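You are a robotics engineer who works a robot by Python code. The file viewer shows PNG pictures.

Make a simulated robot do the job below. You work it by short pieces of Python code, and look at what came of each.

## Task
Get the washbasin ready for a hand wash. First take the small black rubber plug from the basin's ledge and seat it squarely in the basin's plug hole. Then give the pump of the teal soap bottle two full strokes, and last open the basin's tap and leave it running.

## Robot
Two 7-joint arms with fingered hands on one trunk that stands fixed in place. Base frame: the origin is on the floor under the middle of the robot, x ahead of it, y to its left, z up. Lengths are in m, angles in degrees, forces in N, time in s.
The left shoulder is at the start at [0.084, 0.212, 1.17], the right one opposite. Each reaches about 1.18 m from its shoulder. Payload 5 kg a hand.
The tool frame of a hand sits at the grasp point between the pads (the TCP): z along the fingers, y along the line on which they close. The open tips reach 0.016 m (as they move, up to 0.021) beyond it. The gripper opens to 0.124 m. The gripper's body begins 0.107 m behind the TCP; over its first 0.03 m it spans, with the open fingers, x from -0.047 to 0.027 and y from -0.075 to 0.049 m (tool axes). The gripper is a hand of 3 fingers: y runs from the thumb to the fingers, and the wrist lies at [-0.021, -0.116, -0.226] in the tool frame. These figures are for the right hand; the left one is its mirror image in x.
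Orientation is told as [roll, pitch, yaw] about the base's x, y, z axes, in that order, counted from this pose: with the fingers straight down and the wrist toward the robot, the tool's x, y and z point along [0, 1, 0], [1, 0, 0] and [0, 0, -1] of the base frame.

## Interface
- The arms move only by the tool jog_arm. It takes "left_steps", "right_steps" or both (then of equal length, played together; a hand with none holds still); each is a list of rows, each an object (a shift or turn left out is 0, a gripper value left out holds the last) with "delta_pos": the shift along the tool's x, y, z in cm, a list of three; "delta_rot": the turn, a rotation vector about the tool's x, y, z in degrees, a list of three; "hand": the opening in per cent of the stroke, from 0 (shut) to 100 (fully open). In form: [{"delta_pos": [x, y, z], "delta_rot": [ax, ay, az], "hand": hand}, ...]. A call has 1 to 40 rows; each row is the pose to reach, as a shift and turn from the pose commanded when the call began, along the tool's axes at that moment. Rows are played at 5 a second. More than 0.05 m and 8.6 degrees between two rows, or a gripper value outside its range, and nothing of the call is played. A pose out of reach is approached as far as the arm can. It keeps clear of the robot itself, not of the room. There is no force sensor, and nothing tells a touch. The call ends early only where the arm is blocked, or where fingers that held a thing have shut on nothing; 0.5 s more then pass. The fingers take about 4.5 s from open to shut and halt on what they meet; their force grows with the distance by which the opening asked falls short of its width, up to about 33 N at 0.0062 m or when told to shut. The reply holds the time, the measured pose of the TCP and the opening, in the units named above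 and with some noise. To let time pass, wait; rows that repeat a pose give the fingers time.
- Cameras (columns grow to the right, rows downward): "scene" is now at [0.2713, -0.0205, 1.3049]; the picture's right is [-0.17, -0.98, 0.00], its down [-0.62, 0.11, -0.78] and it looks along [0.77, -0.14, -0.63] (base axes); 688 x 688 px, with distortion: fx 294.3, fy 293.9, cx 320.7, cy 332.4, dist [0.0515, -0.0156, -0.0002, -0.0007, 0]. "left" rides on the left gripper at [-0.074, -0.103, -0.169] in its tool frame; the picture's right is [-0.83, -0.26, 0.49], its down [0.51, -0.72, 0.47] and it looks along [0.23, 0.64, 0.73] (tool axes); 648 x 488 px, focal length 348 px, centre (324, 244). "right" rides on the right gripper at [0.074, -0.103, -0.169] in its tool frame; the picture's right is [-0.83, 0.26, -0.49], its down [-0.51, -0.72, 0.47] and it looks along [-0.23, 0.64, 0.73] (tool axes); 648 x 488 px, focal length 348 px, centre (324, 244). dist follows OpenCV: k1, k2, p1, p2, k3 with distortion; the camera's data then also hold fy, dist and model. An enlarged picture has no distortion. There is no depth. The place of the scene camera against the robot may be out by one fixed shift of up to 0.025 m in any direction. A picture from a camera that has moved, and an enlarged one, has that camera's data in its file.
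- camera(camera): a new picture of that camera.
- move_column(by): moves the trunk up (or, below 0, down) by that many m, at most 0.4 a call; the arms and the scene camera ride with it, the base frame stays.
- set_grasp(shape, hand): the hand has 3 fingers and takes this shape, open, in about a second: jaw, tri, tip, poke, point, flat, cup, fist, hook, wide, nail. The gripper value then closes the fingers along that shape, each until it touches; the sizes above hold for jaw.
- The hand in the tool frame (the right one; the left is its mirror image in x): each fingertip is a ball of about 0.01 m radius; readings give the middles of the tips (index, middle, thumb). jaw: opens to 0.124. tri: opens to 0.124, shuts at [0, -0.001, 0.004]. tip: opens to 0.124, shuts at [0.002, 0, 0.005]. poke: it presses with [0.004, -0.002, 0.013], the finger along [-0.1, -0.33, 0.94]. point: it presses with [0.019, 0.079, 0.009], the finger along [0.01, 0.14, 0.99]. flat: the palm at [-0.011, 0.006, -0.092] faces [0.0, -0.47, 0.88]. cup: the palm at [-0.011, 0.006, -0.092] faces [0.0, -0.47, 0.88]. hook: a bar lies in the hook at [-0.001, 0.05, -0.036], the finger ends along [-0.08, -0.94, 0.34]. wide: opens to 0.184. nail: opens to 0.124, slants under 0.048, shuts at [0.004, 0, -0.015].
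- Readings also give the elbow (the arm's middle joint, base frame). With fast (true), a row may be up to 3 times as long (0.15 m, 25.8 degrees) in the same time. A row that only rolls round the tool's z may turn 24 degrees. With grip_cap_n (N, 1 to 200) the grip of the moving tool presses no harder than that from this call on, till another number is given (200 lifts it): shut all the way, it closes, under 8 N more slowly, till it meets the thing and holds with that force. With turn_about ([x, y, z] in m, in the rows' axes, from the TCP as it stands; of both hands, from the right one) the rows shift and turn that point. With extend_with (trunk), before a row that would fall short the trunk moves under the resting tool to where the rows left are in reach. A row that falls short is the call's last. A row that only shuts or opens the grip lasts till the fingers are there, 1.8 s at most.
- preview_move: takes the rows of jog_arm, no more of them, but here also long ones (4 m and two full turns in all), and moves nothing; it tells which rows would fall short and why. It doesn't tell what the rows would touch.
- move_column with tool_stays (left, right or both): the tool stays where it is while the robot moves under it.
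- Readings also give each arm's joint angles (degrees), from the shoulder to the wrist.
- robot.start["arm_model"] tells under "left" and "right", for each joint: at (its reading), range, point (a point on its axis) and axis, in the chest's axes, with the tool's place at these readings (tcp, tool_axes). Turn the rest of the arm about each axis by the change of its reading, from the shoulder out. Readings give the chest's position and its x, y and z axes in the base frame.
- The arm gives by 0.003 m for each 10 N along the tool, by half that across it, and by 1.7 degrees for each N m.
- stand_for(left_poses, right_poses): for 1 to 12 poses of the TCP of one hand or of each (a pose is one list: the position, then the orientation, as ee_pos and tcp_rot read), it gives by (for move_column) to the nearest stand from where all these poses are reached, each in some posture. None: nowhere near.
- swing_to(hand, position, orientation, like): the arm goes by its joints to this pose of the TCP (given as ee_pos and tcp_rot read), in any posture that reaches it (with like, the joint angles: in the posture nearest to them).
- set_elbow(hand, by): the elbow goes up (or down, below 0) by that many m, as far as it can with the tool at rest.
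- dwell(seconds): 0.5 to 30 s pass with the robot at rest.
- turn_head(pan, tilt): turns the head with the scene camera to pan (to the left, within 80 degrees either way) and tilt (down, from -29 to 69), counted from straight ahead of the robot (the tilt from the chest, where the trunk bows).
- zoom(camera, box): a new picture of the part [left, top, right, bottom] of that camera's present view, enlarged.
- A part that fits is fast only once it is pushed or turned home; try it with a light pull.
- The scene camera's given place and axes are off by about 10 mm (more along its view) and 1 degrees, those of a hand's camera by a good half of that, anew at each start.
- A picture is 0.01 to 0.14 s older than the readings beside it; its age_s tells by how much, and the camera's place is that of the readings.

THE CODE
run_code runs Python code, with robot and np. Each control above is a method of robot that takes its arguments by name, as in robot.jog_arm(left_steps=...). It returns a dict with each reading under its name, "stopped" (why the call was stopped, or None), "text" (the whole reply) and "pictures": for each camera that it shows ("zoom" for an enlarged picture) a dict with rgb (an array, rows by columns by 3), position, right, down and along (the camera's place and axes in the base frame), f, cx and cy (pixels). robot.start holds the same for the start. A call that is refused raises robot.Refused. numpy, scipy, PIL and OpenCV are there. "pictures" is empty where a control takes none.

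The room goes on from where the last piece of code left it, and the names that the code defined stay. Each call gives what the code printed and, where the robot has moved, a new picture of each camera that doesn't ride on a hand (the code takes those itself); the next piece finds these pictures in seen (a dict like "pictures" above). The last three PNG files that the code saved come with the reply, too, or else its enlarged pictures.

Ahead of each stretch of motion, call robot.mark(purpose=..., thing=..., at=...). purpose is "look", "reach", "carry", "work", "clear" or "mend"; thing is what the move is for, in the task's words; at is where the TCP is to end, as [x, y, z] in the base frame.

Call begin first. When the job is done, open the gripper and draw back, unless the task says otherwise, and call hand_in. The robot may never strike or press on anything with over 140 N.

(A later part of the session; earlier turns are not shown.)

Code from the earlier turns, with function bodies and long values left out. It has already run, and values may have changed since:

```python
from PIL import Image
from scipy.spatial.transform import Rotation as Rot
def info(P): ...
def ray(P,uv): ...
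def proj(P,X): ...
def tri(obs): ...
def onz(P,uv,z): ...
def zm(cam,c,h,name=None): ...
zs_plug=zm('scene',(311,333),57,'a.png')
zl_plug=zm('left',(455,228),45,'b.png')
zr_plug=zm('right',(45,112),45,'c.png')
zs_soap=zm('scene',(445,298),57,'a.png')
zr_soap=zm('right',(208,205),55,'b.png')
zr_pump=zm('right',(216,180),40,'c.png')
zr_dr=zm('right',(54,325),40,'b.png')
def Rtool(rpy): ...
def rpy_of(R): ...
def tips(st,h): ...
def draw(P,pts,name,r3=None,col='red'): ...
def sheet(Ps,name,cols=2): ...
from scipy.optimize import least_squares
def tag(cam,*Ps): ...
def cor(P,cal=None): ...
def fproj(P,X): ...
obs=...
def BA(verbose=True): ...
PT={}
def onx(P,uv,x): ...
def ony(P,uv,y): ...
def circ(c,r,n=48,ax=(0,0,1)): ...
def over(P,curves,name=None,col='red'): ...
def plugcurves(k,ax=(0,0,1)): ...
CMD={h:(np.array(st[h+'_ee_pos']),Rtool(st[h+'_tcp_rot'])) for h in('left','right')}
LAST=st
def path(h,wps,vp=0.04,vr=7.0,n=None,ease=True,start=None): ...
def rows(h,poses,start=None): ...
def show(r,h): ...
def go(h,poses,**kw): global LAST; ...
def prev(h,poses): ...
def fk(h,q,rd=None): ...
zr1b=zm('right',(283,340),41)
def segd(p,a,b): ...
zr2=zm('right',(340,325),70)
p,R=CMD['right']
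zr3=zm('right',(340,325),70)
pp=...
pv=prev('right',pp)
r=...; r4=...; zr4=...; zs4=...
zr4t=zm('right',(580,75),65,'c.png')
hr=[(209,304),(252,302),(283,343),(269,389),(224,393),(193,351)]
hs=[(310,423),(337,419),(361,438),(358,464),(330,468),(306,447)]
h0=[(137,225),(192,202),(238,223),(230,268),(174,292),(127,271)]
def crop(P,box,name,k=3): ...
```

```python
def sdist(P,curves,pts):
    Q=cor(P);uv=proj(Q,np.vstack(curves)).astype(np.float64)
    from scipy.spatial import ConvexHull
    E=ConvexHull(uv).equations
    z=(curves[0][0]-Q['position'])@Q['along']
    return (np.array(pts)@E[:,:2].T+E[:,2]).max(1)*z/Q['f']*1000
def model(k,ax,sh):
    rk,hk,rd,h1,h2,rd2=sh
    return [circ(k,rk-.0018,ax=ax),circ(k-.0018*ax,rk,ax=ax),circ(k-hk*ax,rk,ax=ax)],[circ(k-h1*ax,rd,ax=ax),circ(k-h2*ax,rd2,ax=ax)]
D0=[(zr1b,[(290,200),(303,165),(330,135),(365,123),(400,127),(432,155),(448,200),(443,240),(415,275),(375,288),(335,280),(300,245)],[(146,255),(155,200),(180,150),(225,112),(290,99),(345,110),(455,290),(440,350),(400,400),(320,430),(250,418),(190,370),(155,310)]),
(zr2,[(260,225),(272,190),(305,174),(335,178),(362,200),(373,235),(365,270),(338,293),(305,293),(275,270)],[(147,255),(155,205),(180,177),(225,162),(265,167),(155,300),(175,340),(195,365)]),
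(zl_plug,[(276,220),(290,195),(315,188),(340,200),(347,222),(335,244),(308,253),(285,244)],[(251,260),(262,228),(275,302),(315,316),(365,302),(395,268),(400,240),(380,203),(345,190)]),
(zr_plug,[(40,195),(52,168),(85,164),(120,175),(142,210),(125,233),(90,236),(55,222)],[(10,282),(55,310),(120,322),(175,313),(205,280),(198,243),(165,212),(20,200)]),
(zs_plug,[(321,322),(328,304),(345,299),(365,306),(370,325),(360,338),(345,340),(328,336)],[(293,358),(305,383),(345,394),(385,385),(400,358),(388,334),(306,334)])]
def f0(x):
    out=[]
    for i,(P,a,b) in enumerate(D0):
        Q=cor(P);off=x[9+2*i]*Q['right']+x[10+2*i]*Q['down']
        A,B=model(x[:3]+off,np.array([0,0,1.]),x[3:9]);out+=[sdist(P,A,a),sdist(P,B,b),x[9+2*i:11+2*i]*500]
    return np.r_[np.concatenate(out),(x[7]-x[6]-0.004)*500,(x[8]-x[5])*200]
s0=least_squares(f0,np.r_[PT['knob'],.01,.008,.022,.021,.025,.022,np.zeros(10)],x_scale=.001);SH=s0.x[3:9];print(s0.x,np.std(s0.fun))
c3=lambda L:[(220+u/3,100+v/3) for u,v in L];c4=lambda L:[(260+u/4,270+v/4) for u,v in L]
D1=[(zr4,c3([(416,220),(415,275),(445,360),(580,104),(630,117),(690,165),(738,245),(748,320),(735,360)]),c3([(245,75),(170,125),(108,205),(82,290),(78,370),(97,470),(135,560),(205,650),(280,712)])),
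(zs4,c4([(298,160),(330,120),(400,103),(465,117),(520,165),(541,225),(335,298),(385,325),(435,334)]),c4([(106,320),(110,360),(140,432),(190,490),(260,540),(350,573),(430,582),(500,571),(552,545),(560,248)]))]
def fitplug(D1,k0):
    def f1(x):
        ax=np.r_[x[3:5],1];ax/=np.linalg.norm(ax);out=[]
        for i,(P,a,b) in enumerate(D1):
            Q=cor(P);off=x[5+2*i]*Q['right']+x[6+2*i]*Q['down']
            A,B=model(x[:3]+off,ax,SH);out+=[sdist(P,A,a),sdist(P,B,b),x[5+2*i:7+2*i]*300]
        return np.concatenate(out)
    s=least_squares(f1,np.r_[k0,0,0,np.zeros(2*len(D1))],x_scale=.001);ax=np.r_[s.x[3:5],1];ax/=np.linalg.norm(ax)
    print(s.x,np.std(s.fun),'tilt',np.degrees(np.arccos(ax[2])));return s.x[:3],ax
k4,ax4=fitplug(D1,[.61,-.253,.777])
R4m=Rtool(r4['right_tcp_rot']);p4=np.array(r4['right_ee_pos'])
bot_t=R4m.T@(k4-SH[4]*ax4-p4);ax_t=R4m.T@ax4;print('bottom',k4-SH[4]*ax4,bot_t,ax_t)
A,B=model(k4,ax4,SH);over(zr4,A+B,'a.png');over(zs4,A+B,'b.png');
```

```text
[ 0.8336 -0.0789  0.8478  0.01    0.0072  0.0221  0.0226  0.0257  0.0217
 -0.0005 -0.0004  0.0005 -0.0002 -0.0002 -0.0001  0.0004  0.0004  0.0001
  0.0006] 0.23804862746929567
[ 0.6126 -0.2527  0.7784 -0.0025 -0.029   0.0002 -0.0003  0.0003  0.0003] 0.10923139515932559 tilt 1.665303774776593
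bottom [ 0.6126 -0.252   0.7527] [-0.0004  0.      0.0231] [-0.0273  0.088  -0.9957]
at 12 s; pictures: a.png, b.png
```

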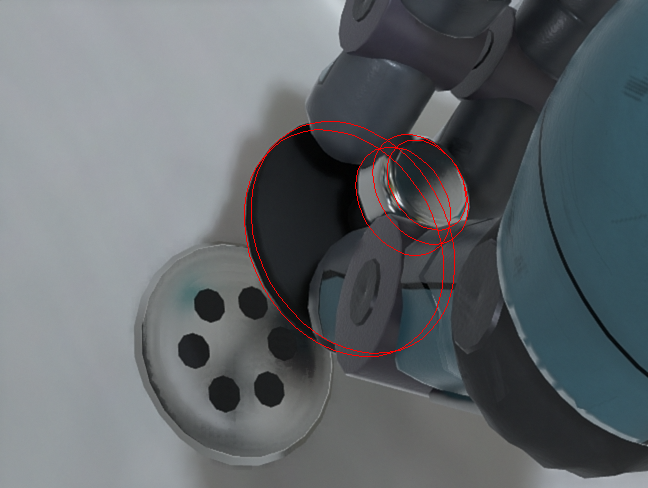

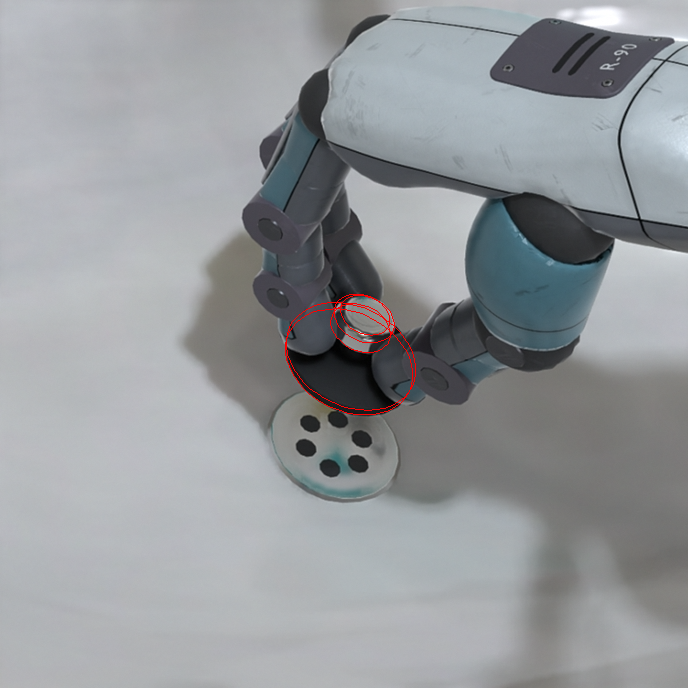

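```python
def sync(h,r=None):
    r=r or LAST;CMD[h]=(np.array(r[h+'_ee_pos']),Rtool(r[h+'_tcp_rot']))
sync('right')
Rfix=Rot.from_rotvec(np.cross(ax4,[0,0,1])).as_matrix();Rd=Rfix@R4m
dr=np.array([0.6133,-0.2566,0.7004]);pd=dr-Rd@bot_t;print(pd,rpy_of(Rd))
robot.mark(purpose='carry',thing='small black rubber plug',at=[float(a) for a in pd.round(4)])
pp=path('right',[(pd+[0,0.0005,0.025],Rd,0),(pd+[0,0,0.005],Rd,0)],n=5)
r=go('right',pp);r5=r
zr5=zm('right',(315,330),70);tag('right',zr5);zs5=zm('scene',(408,415),57);tag('scene',zs5)
Rm=Rtool(r['right_tcp_rot']);b=np.array(r['right_ee_pos'])+Rm@bot_t;print('plug bottom',b,Rm@ax_t)
A,B=model(b+SH[4]*(Rm@ax_t),Rm@ax_t,SH)
over(zr5,B+[circ(dr,.0235)],'a.png');over(zs5,B+[circ(dr,.0235)],'b.png');sheet([zr5,zs5],'c.png')
```

```text
[ 0.611  -0.2567  0.7234] [-1.573  -5.0488 29.9322]
t 13.6 stopped None {'ee_pos': [0.6099, -0.2582, 0.7281], 'tcp_rot': [-1.3, -5.0, 29.9], 'opening': 0.0119, 'shape': 'tri', 'fingertips': [[0.0117, 0.0153, 0.0045], [-0.013, 0.0165, 0.0037], [-0.0009, -0.015, 0.0034]], 'joint angles': [-50.7, 110.8, 48.2, 124.6, 26.9, -29.9, 62.1], 'elbow': [0.2801, -0.6504, 1.1716]} chest [0.0669, -0.001, 1.1806]
cmd [ 0.611  -0.2567  0.7284] [-1.573  -5.0488 29.9322] []
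plug bottom [ 0.6121 -0.258   0.7051] [ 0.0031 -0.0037  1.    ]
at 14 s; pictures: scene, a.png, b.png, c.png
```

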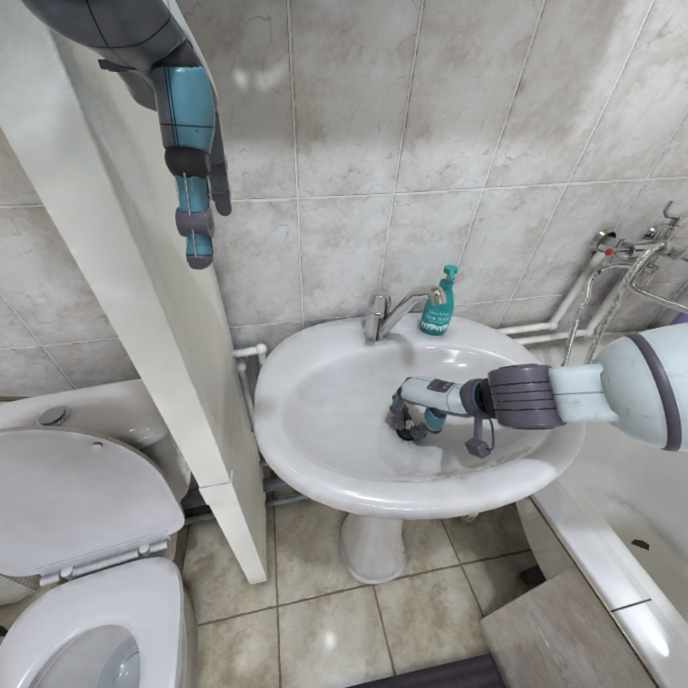

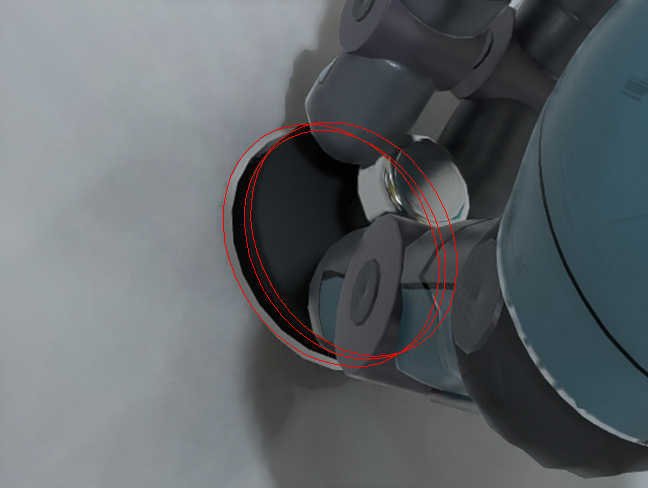

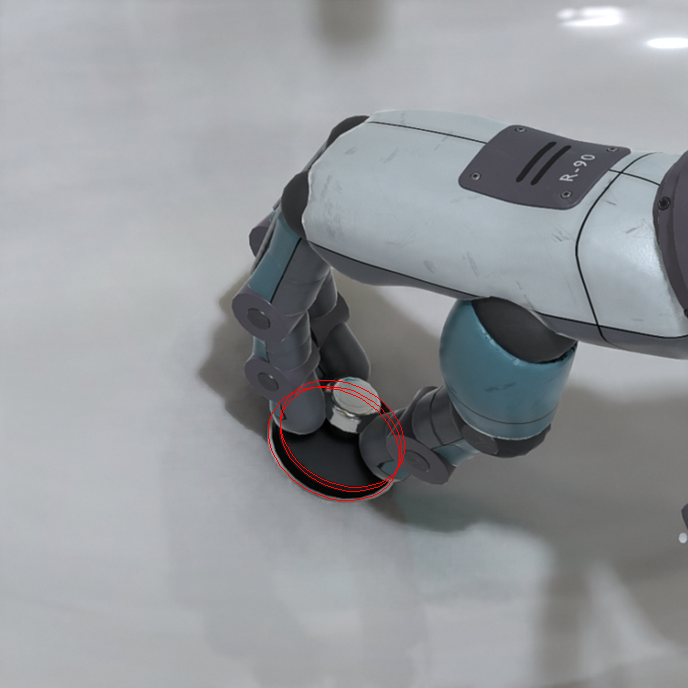

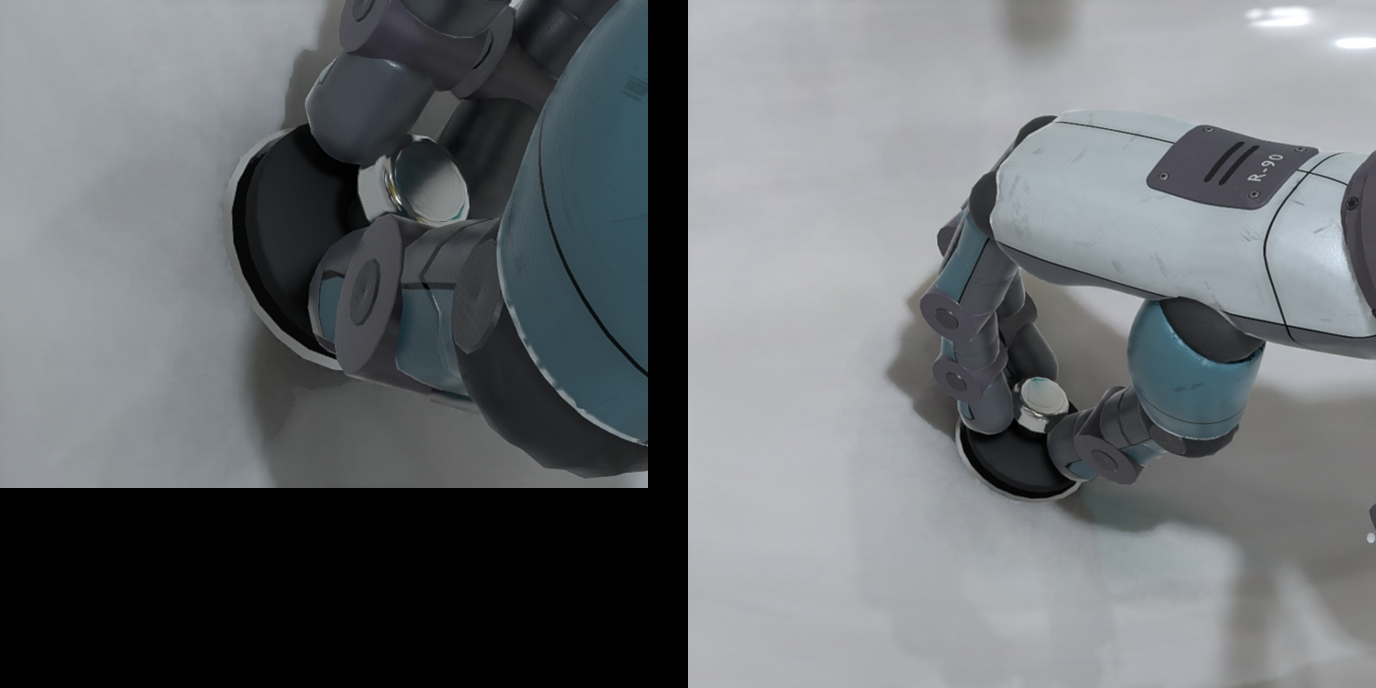

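```python
p,R=CMD['right']
r=go('right',[(p+[.0007,.0012,-.002],R,0),(p+[.0007,.0013,-.005],R,0),(p+[.0007,.0013,-.008],R,0)]);r6=r
zr6=zm('right',(315,330),70);tag('right',zr6);zs6=zm('scene',(408,415),57);tag('scene',zs6)
Rm=Rtool(r['right_tcp_rot']);b=np.array(r['right_ee_pos'])+Rm@bot_t;print('plug bottom',b,Rm@ax_t)
A,B=model(b+SH[4]*(Rm@ax_t),Rm@ax_t,SH)
over(zr6,B+[circ(dr,.0235)],'a.png');crop(zs6,(240,350,440,550),'b.png',4);crop(zr6,(200,100,500,400),'c.png',3)
```

```text
t 14.7 stopped None {'ee_pos': [0.611, -0.2568, 0.7216], 'tcp_rot': [-1.3, -4.9, 29.9], 'opening': 0.0118, 'shape': 'tri', 'fingertips': [[0.0117, 0.0153, 0.0045], [-0.013, 0.0165, 0.0037], [-0.0011, -0.0147, 0.0025]], 'joint angles': [-49.6, 112.1, 45.9, 124.1, 24.4, -29.4, 65.4], 'elbow': [0.2922, -0.6447, 1.1769]} chest [0.0671, 0.0003, 1.181]
cmd [ 0.6117 -0.2554  0.7204] [-1.573  -5.0488 29.9322] []
plug bottom [ 0.6132 -0.2566  0.6986] [ 0.0046 -0.0028  1.    ]
at 15 s; pictures: scene, a.png, b.png, c.png
```

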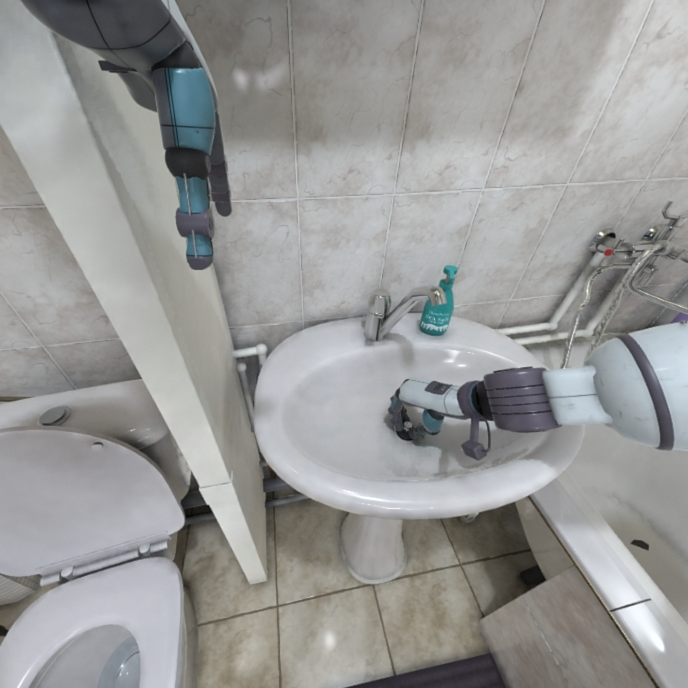

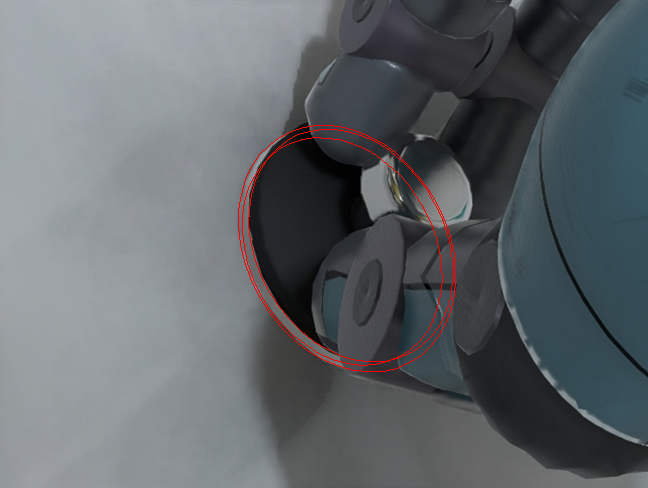

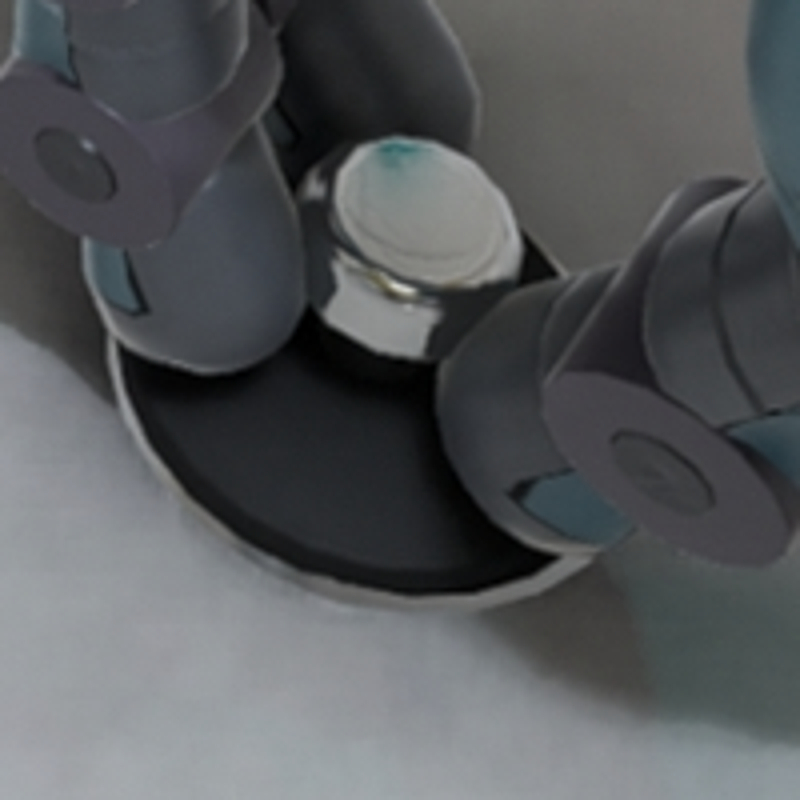

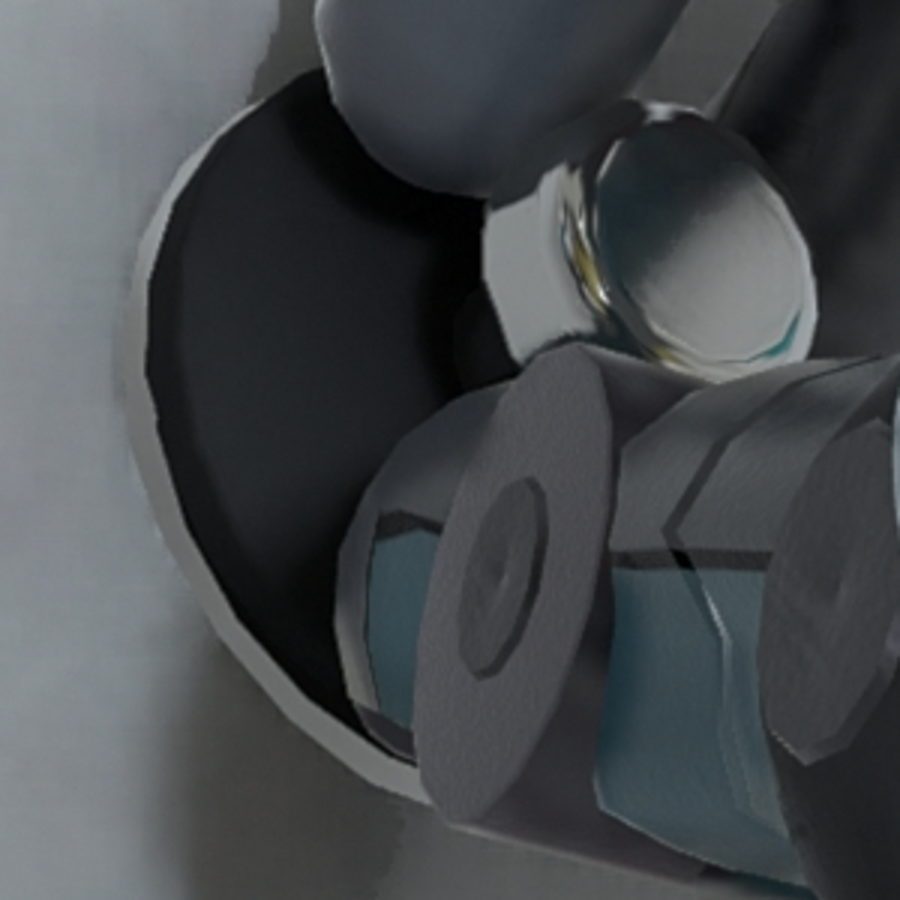

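```python
p,R=CMD['right']
robot.mark(purpose='work',thing='small black rubber plug',at=[0.611,-0.257,0.719])
r=go('right',[(p+[0,0,-.003],R,0)])
zs7=zm('scene',(408,415),57);tag('scene',zs7);crop(zs7,(240,350,440,550),'b.png',4)
robot.mark(purpose='clear',thing='small black rubber plug',at=[0.60,-0.27,0.79])
r=go('right',[(p+[0,0,.002],R,12),(p+[0,0,.002],R,27),(p+[0,0,.012],R,30),(p+[-.002,-.002,.04],R,32),(p+[-.012,-.015,.07],R,32)]);r8=r
zs8=zm('scene',(408,415),57);tag('scene',zs8);zr8=zm('right',(290,345),60);tag('right',zr8)
A,B=model(dr+[0,0,SH[4]],np.array([0,0,1.]),SH)
sheet([zr8,zs8],'a.png');over(zr8,A+B,'c.png');
```

```text
t 15.2 stopped None {'ee_pos': [0.6107, -0.2564, 0.7217], 'tcp_rot': [-1.3, -5.1, 29.9], 'opening': 0.0109, 'shape': 'tri', 'fingertips': [[0.0117, 0.0153, 0.0045], [-0.0118, 0.0154, 0.0046], [-0.0011, -0.0147, 0.0025]], 'joint angles': [-49.7, 112.2, 46.0, 124.1, 24.3, -29.5, 65.5], 'elbow': [0.2922, -0.6447, 1.1769]} chest [0.0657, -0.0009, 1.1815]
cmd [ 0.6117 -0.2554  0.7174] [-1.573  -5.0488 29.9322] []
t 17.7 stopped None {'ee_pos': [0.5997, -0.2727, 0.7868], 'tcp_rot': [-1.1, -5.0, 30.0], 'opening': 0.0425, 'shape': 'tri', 'fingertips': [[0.0136, 0.029, 0.0047], [-0.012, 0.0293, 0.004], [-0.0005, -0.0323, 0.003]], 'joint angles': [-35.8, 107.2, 39.3, 129.0, 37.4, -30.5, 54.3], 'elbow': [0.2424, -0.6609, 1.2101]} chest [0.0685, 0.0001, 1.1816]
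cmd [ 0.5997 -0.2704  0.7904] [-1.573  -5.0488 29.9322] []
at 18 s; pictures: scene, b.png, a.png, c.png
```

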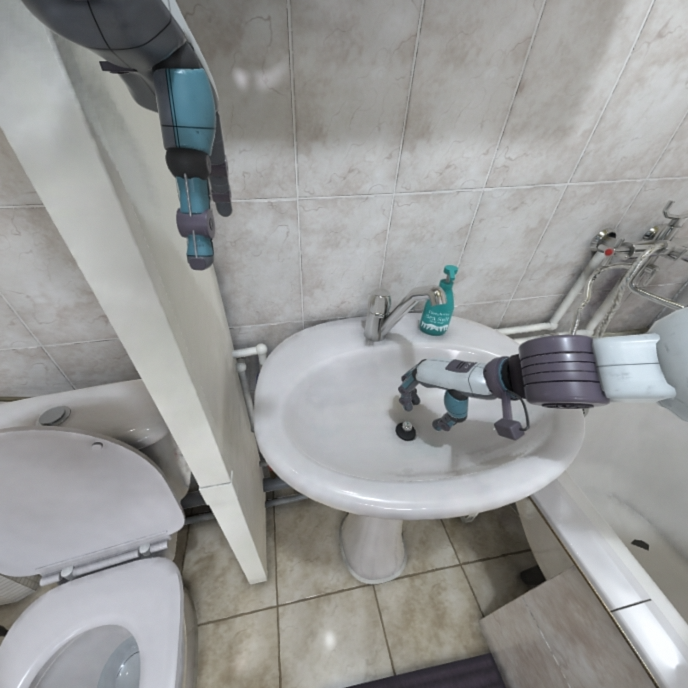

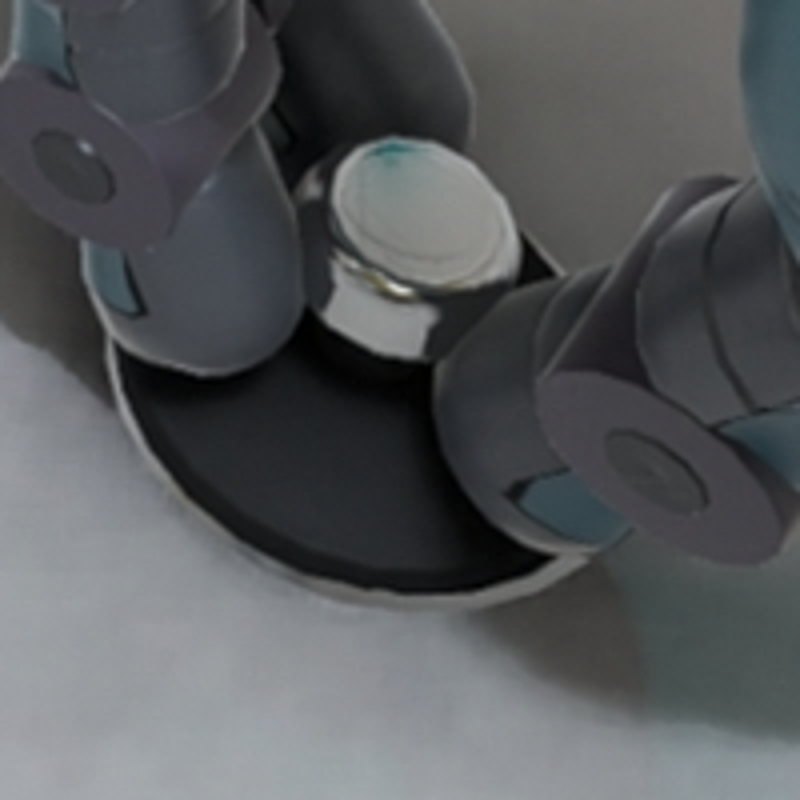

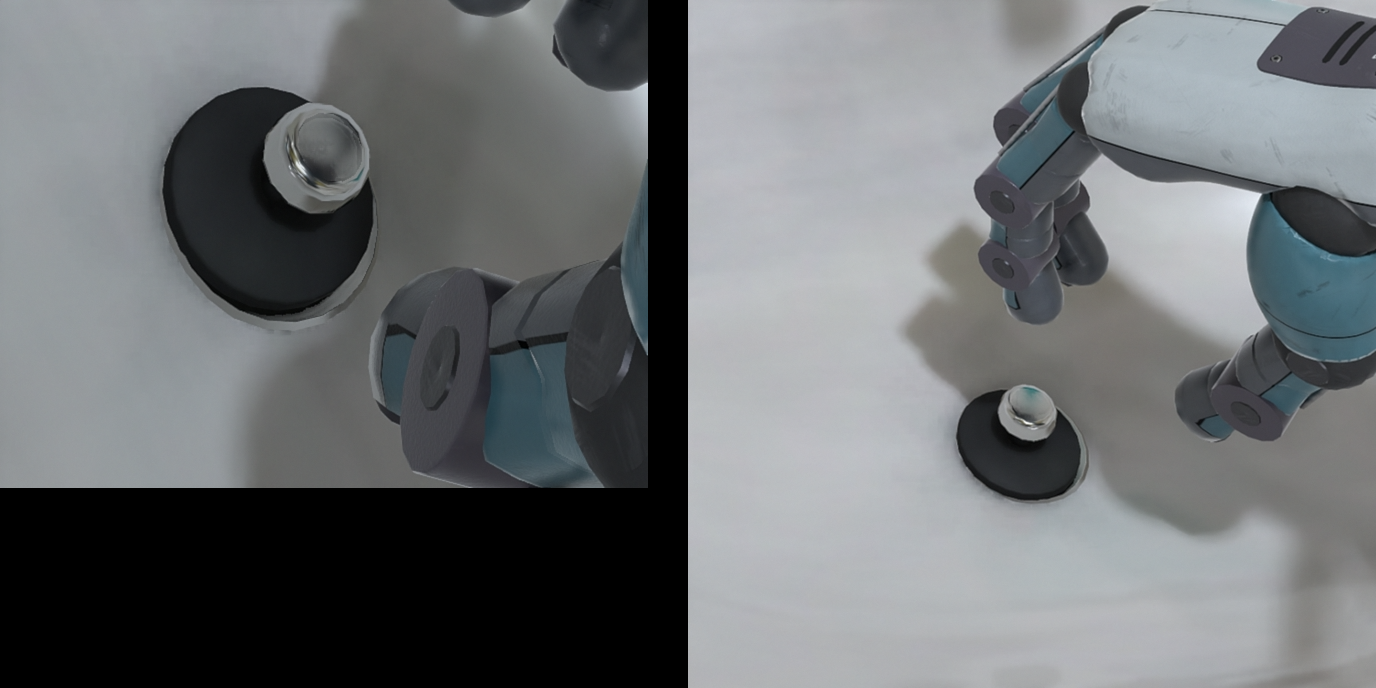

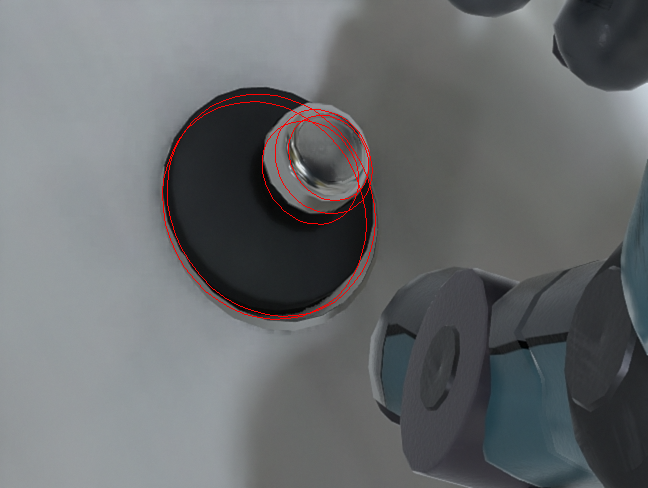

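```python
crop(zs8,(240,350,440,550),'b.png',4)
D8=[(zr8,[(263,160),(278,122),(300,106),(325,103),(352,115),(369,150),(366,180),(345,208),(315,214),(285,201)],[(164,185),(170,145),(195,106),(240,87),(285,92),(373,215),(360,265),(325,303),(280,316),(235,303),(190,262),(170,222)]),
(zs8,[(310,412),(318,392),(337,385),(358,392),(369,415),(360,436),(340,442),(320,433)],[(269,435),(278,405),(305,390),(382,418),(394,455),(380,488),(345,500),(305,490),(278,465)])]
k8,ax8=fitplug(D8,dr+[0,0,.025]);print('plug bottom',k8-SH[4]*ax8)
ring=[(zr8,[(161,200),(172,245),(205,295),(250,325),(290,331),(335,315),(368,275),(378,235)]),(zs8,[(400,455),(392,482),(370,498),(340,502),(395,432)])]
for P,pts_ in ring:
    s=least_squares(lambda x:sdist(P,[circ(np.r_[x,.6995],.0236)],pts_),dr[:2],x_scale=.001);print('ring',s.x,np.std(s.fun))
A,B=model(k8,ax8,SH);sheet([over(zr8,A+B),over(zs8,A+B)],'a.png')
```

```text
[ 0.6125 -0.2546  0.7273  0.0011  0.0127  0.0011  0.     -0.0004  0.0008] 0.35299251370086393 tilt 0.7294165312126224
plug bottom [ 0.6125 -0.2549  0.7016]
ring [ 0.615  -0.2574] 0.221526706108513
ring [ 0.6138 -0.2571] 0.24223419730882192
at 18 s; pictures: b.png, a.png
```

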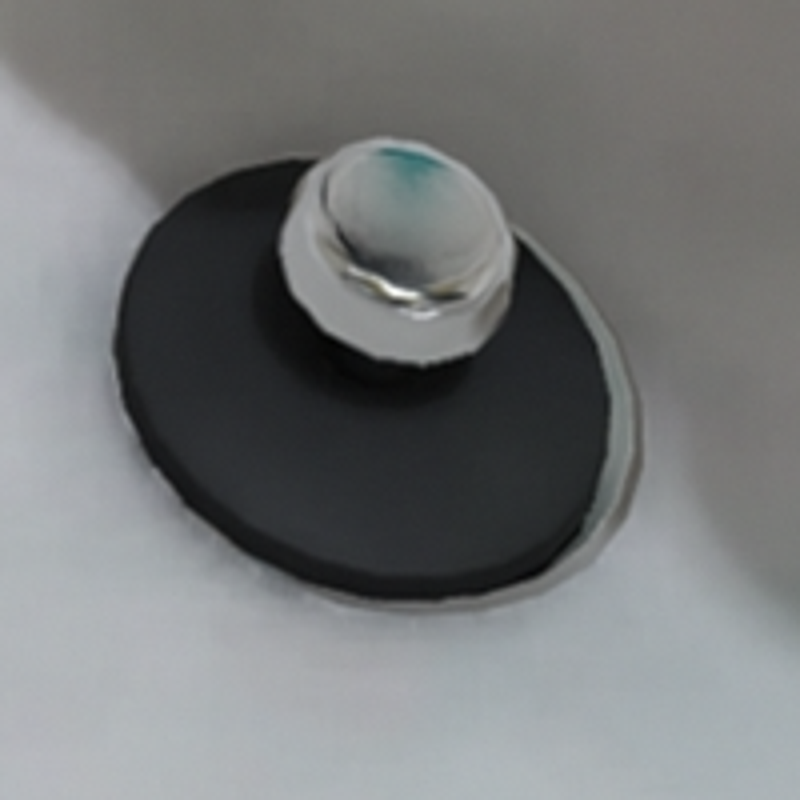

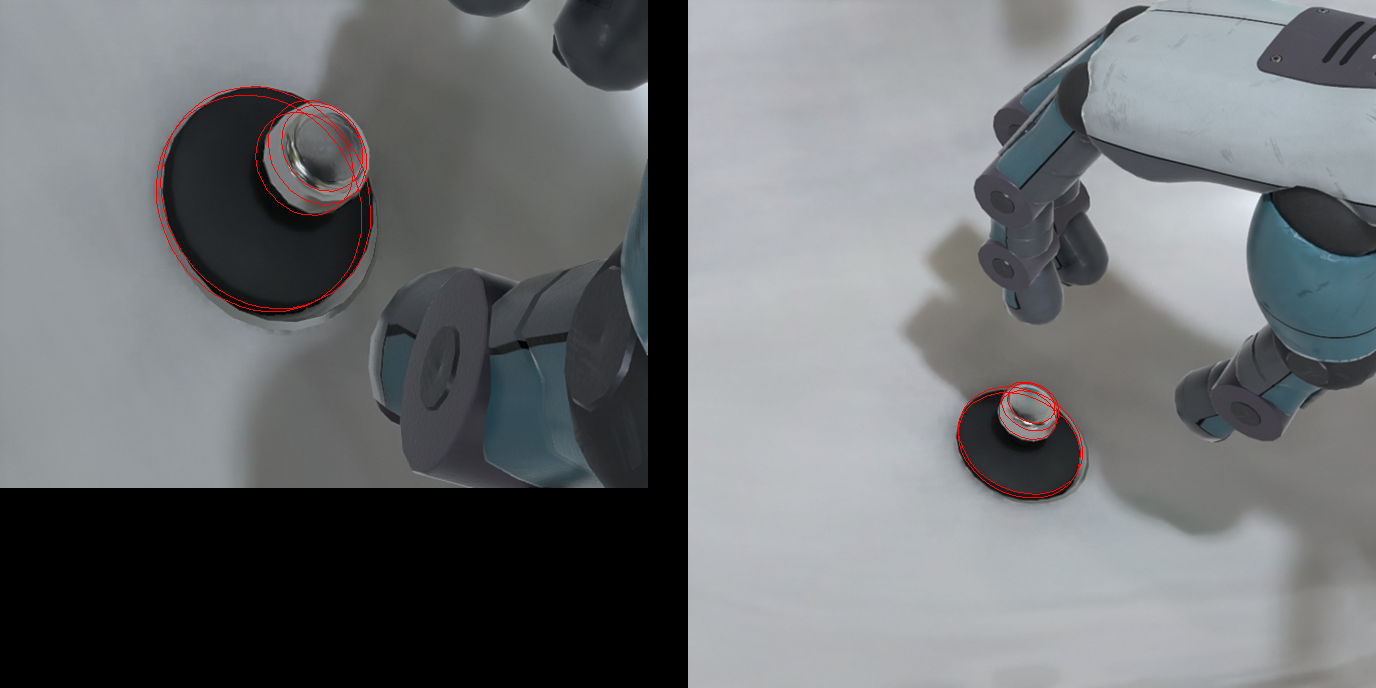

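```python
pm=PT['pump']
def pumpcurves(pm,d=0): return [circ(pm-[0,0,d],.0155),circ(pm-[0,0,d+.011],.0155),circ(pm-[0,0,.033],.0165),circ(pm-[0,0,.033],.0045),circ(pm-[0,0,.049],.0165),circ(pm-[0,0,.171],.031)]
over(zs_soap,pumpcurves(pm),'a.png');over(zr_pump,pumpcurves(pm),'b.png');over(zr_soap,pumpcurves(pm),'c.png')
fd=np.array([-0.1,-0.33,0.94]);fd/=np.linalg.norm(fd);ft=np.array([0.004,-0.002,0.013])
def align(R,v_t,v_b):
    a=R@v_t;v_b=np.array(v_b,float);c=np.cross(a,v_b);return Rot.from_rotvec(c/np.linalg.norm(c)*np.arctan2(np.linalg.norm(c),a@v_b)).as_matrix()@R
Rp=align(Rtool([0,0,25]),fd,[0,0,-1]);print(rpy_of(Rp),pm-Rp@ft)
```

```text
[  6.0725 -19.2438  23.9696] [ 0.8049 -0.3873  1.0049]
at 18 s; pictures: a.png, b.png, c.png
```

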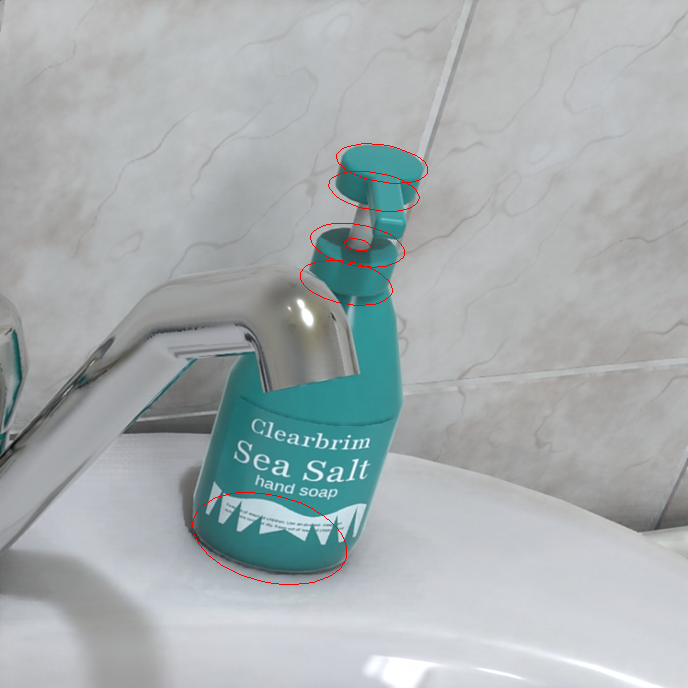

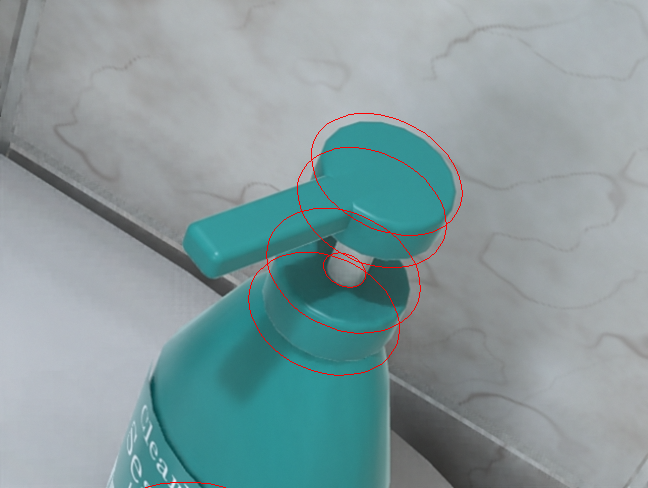

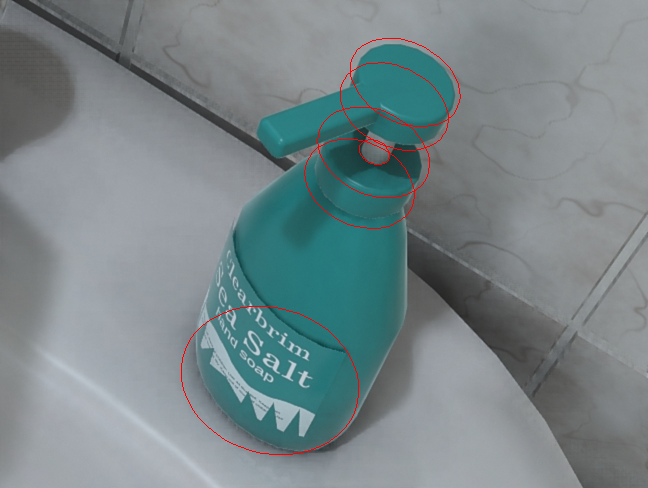

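```python
pp0=pm-Rp@ft
robot.mark(purpose='reach',thing='pump of the teal soap bottle',at=[float(a) for a in pp0.round(4)])
r=robot.set_grasp(shape='poke',hand='right');LAST=r;show(r,'right');sync('right')
pp=path('right',[([0.585,-0.35,0.88],[1,-9,29],None),([0.63,-0.43,0.99],[4,-14,27],None),([0.73,-0.425,1.055],Rp,None),(pp0+[-.01,-.004,.043],Rp,None),(pp0+[0,0,.02],Rp,None)],vp=0.035)
pp=[(p,R,None) for p,R,g in pp]
print(len(pp));pv=prev('right',pp)
```

```text
t 19.3 stopped None {'ee_pos': [0.5996, -0.2726, 0.7862], 'tcp_rot': [-1.2, -5.3, 29.9], 'opening': 0.0, 'shape': 'poke', 'fingertips': [[0.0036, 0.0066, 0.0069], [-0.0134, -0.004, -0.0498], [0.0142, -0.0018, -0.0444]], 'joint angles': [-35.8, 107.2, 39.3, 128.9, 37.4, -30.5, 54.2], 'elbow': [0.2451, -0.6616, 1.2063]} chest [0.068, -0.0015, 1.1809]
17
every row is in reach
right fingertips at the last pose, as now bent (base frame): [[0.811, -0.378, 1.025], [0.794, -0.41, 1.073], [0.786, -0.384, 1.071]]
at 19 s; pictures: scene
```

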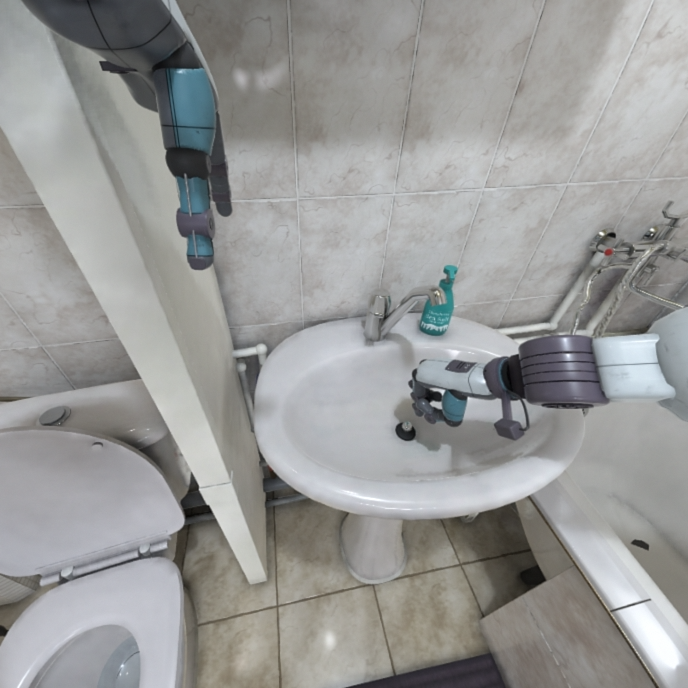

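```python
fc=np.array([0.0036,0.0060,0.0065])
pp0=pm+[0,0,.01]-Rp@fc;print(pp0)
robot.mark(purpose='reach',thing='pump of the teal soap bottle',at=[float(a) for a in pp0.round(4)])
pp=path('right',[([0.585,-0.35,0.88],[1,-9,29],None),([0.63,-0.425,0.99],[4,-14,27],None),([0.725,-0.425,1.055],Rp,None),(pp0+[-.01,-.004,.040],Rp,None),(pp0+[0,0,.018],Rp,None)],vp=0.035)
pp=[(p,R,None) for p,R,g in pp]
r=go('right',pp);r9=r
zr9=zm('right',(325,320),80);tag('right',zr9);zs9=zm('scene',(455,260),57);tag('scene',zs9)
def pumpcurves(pm,d=0): return [circ(pm-[0,0,d],.014),circ(pm-[0,0,d+.011],.014),circ(pm-[0,0,.032],.0145)]
over(zr9,pumpcurves(pm),'a.png');z=dict(zs9);z['rgb']=over(zs9,pumpcurves(pm))['rgb'];draw(cor(z),tips(r,'right')[:1],'b.png',.01);draw(cor(zr9),tips(r,'right')[:1],'c.png',.01)
print(tips(r,'right'))
```

```text
[ 0.7994 -0.3885  1.0062]
t 23.3 stopped None {'ee_pos': [0.799, -0.3873, 1.0266], 'tcp_rot': [5.9, -19.0, 24.0], 'opening': 0.0, 'shape': 'poke', 'fingertips': [[0.0043, 0.0007, 0.0037], [-0.013, -0.0037, -0.0549], [0.0088, -0.0055, -0.0501]], 'joint angles': [-18.9, 109.3, 44.9, 101.6, 109.7, -24.5, -4.2], 'elbow': [0.2425, -0.6555, 1.2652]} chest [0.0681, -0.0013, 1.1805]
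cmd [ 0.7994 -0.3885  1.0242] [  6.0725 -19.2438  23.9696] []
[[ 0.7987 -0.3823  1.0238]
 [ 0.7875 -0.4127  1.0758]
 [ 0.7777 -0.3928  1.0728]]
at 23 s; pictures: scene, a.png, b.png, c.png
```

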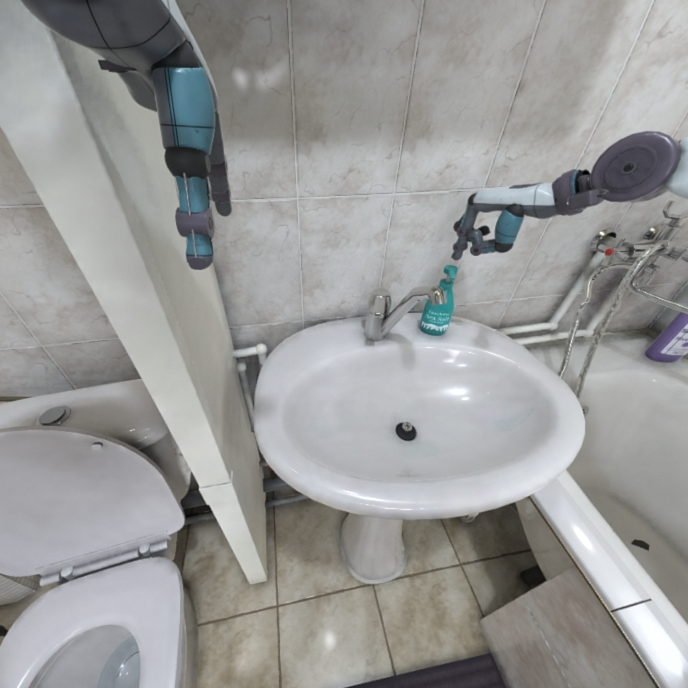

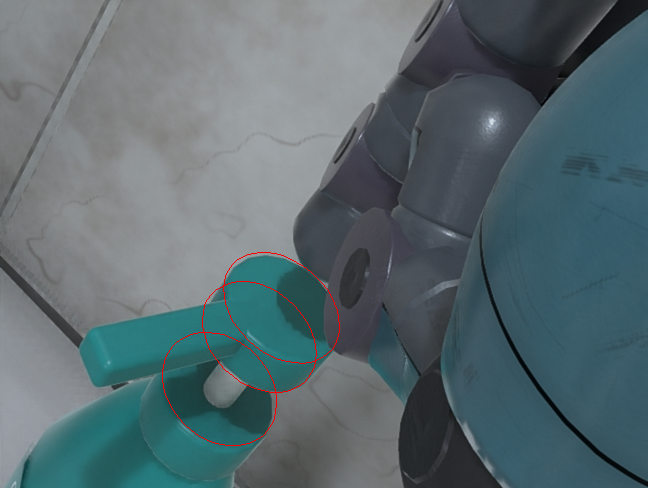

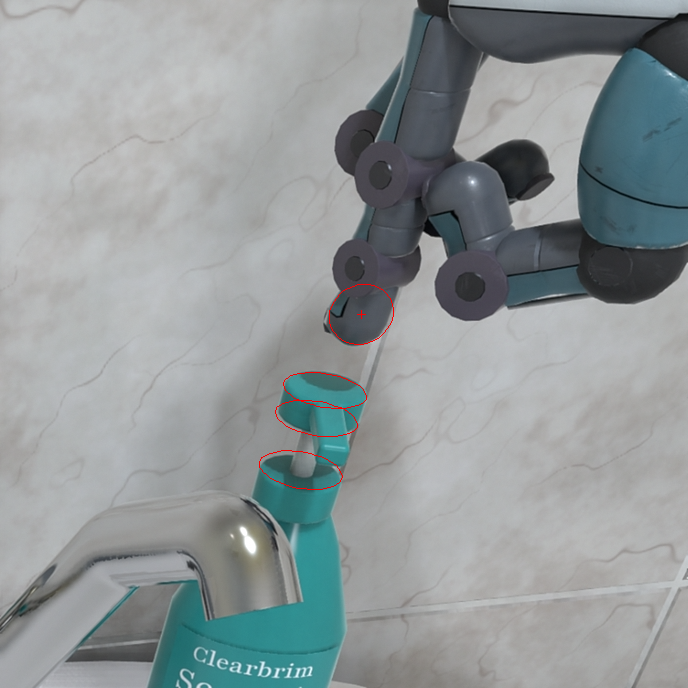

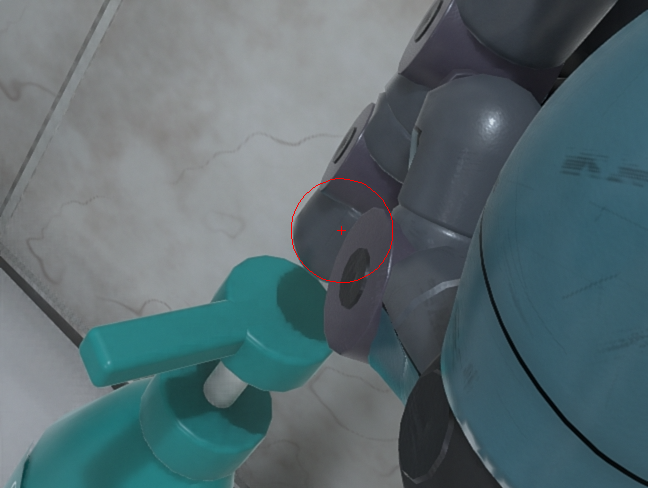

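```python
p,R=CMD['right']
pt=p+np.array([0.8042,-0.3812,1.0024])-tips(r9,'right')[0]   # commanded pose at first touch
robot.mark(purpose='work',thing='pump of the teal soap bottle',at=[float(a) for a in (pt-[0,0,.02]).round(4)])
r=go('right',[(pt+[-.002,0,.014],R,None)]+[(pt+[0,0,z],R,None) for z in(.006,0,-.006,-.012,-.017,-.021)]);r10=r
def pumplook(r,name):
    a=zm('right',(325,320),80);tag('right',a);b=zm('scene',(450,285),57);tag('scene',b)
    t=tips(r,'right')[0];print('tip',t,'depth',1.0024-t[2])
    sheet([a,b],name);return a,b
zr10,zs10=pumplook(r,'a.png')
d=1.0024-tips(r,'right')[0][2]
sheet([over(zr10,pumpcurves(pm,d)),over(zs10,pumpcurves(pm,d))],'b.png')
```

```text
t 25.2 stopped None {'ee_pos': [0.8053, -0.3858, 0.991], 'tcp_rot': [5.8, -19.3, 23.9], 'opening': 0.0, 'shape': 'poke', 'fingertips': [[0.0043, 0.0007, 0.0037], [-0.013, -0.0037, -0.0549], [0.0088, -0.0055, -0.0501]], 'joint angles': [-22.6, 110.1, 44.4, 100.9, 110.1, -20.4, -5.8], 'elbow': [0.2518, -0.6514, 1.255]} chest [0.0669, -0.0002, 1.1801]
cmd [ 0.805  -0.3874  0.9818] [  6.0725 -19.2438  23.9696] []
tip [ 0.805  -0.3808  0.9882] depth 0.01423270532939458
at 26 s; pictures: scene, a.png, b.png
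```

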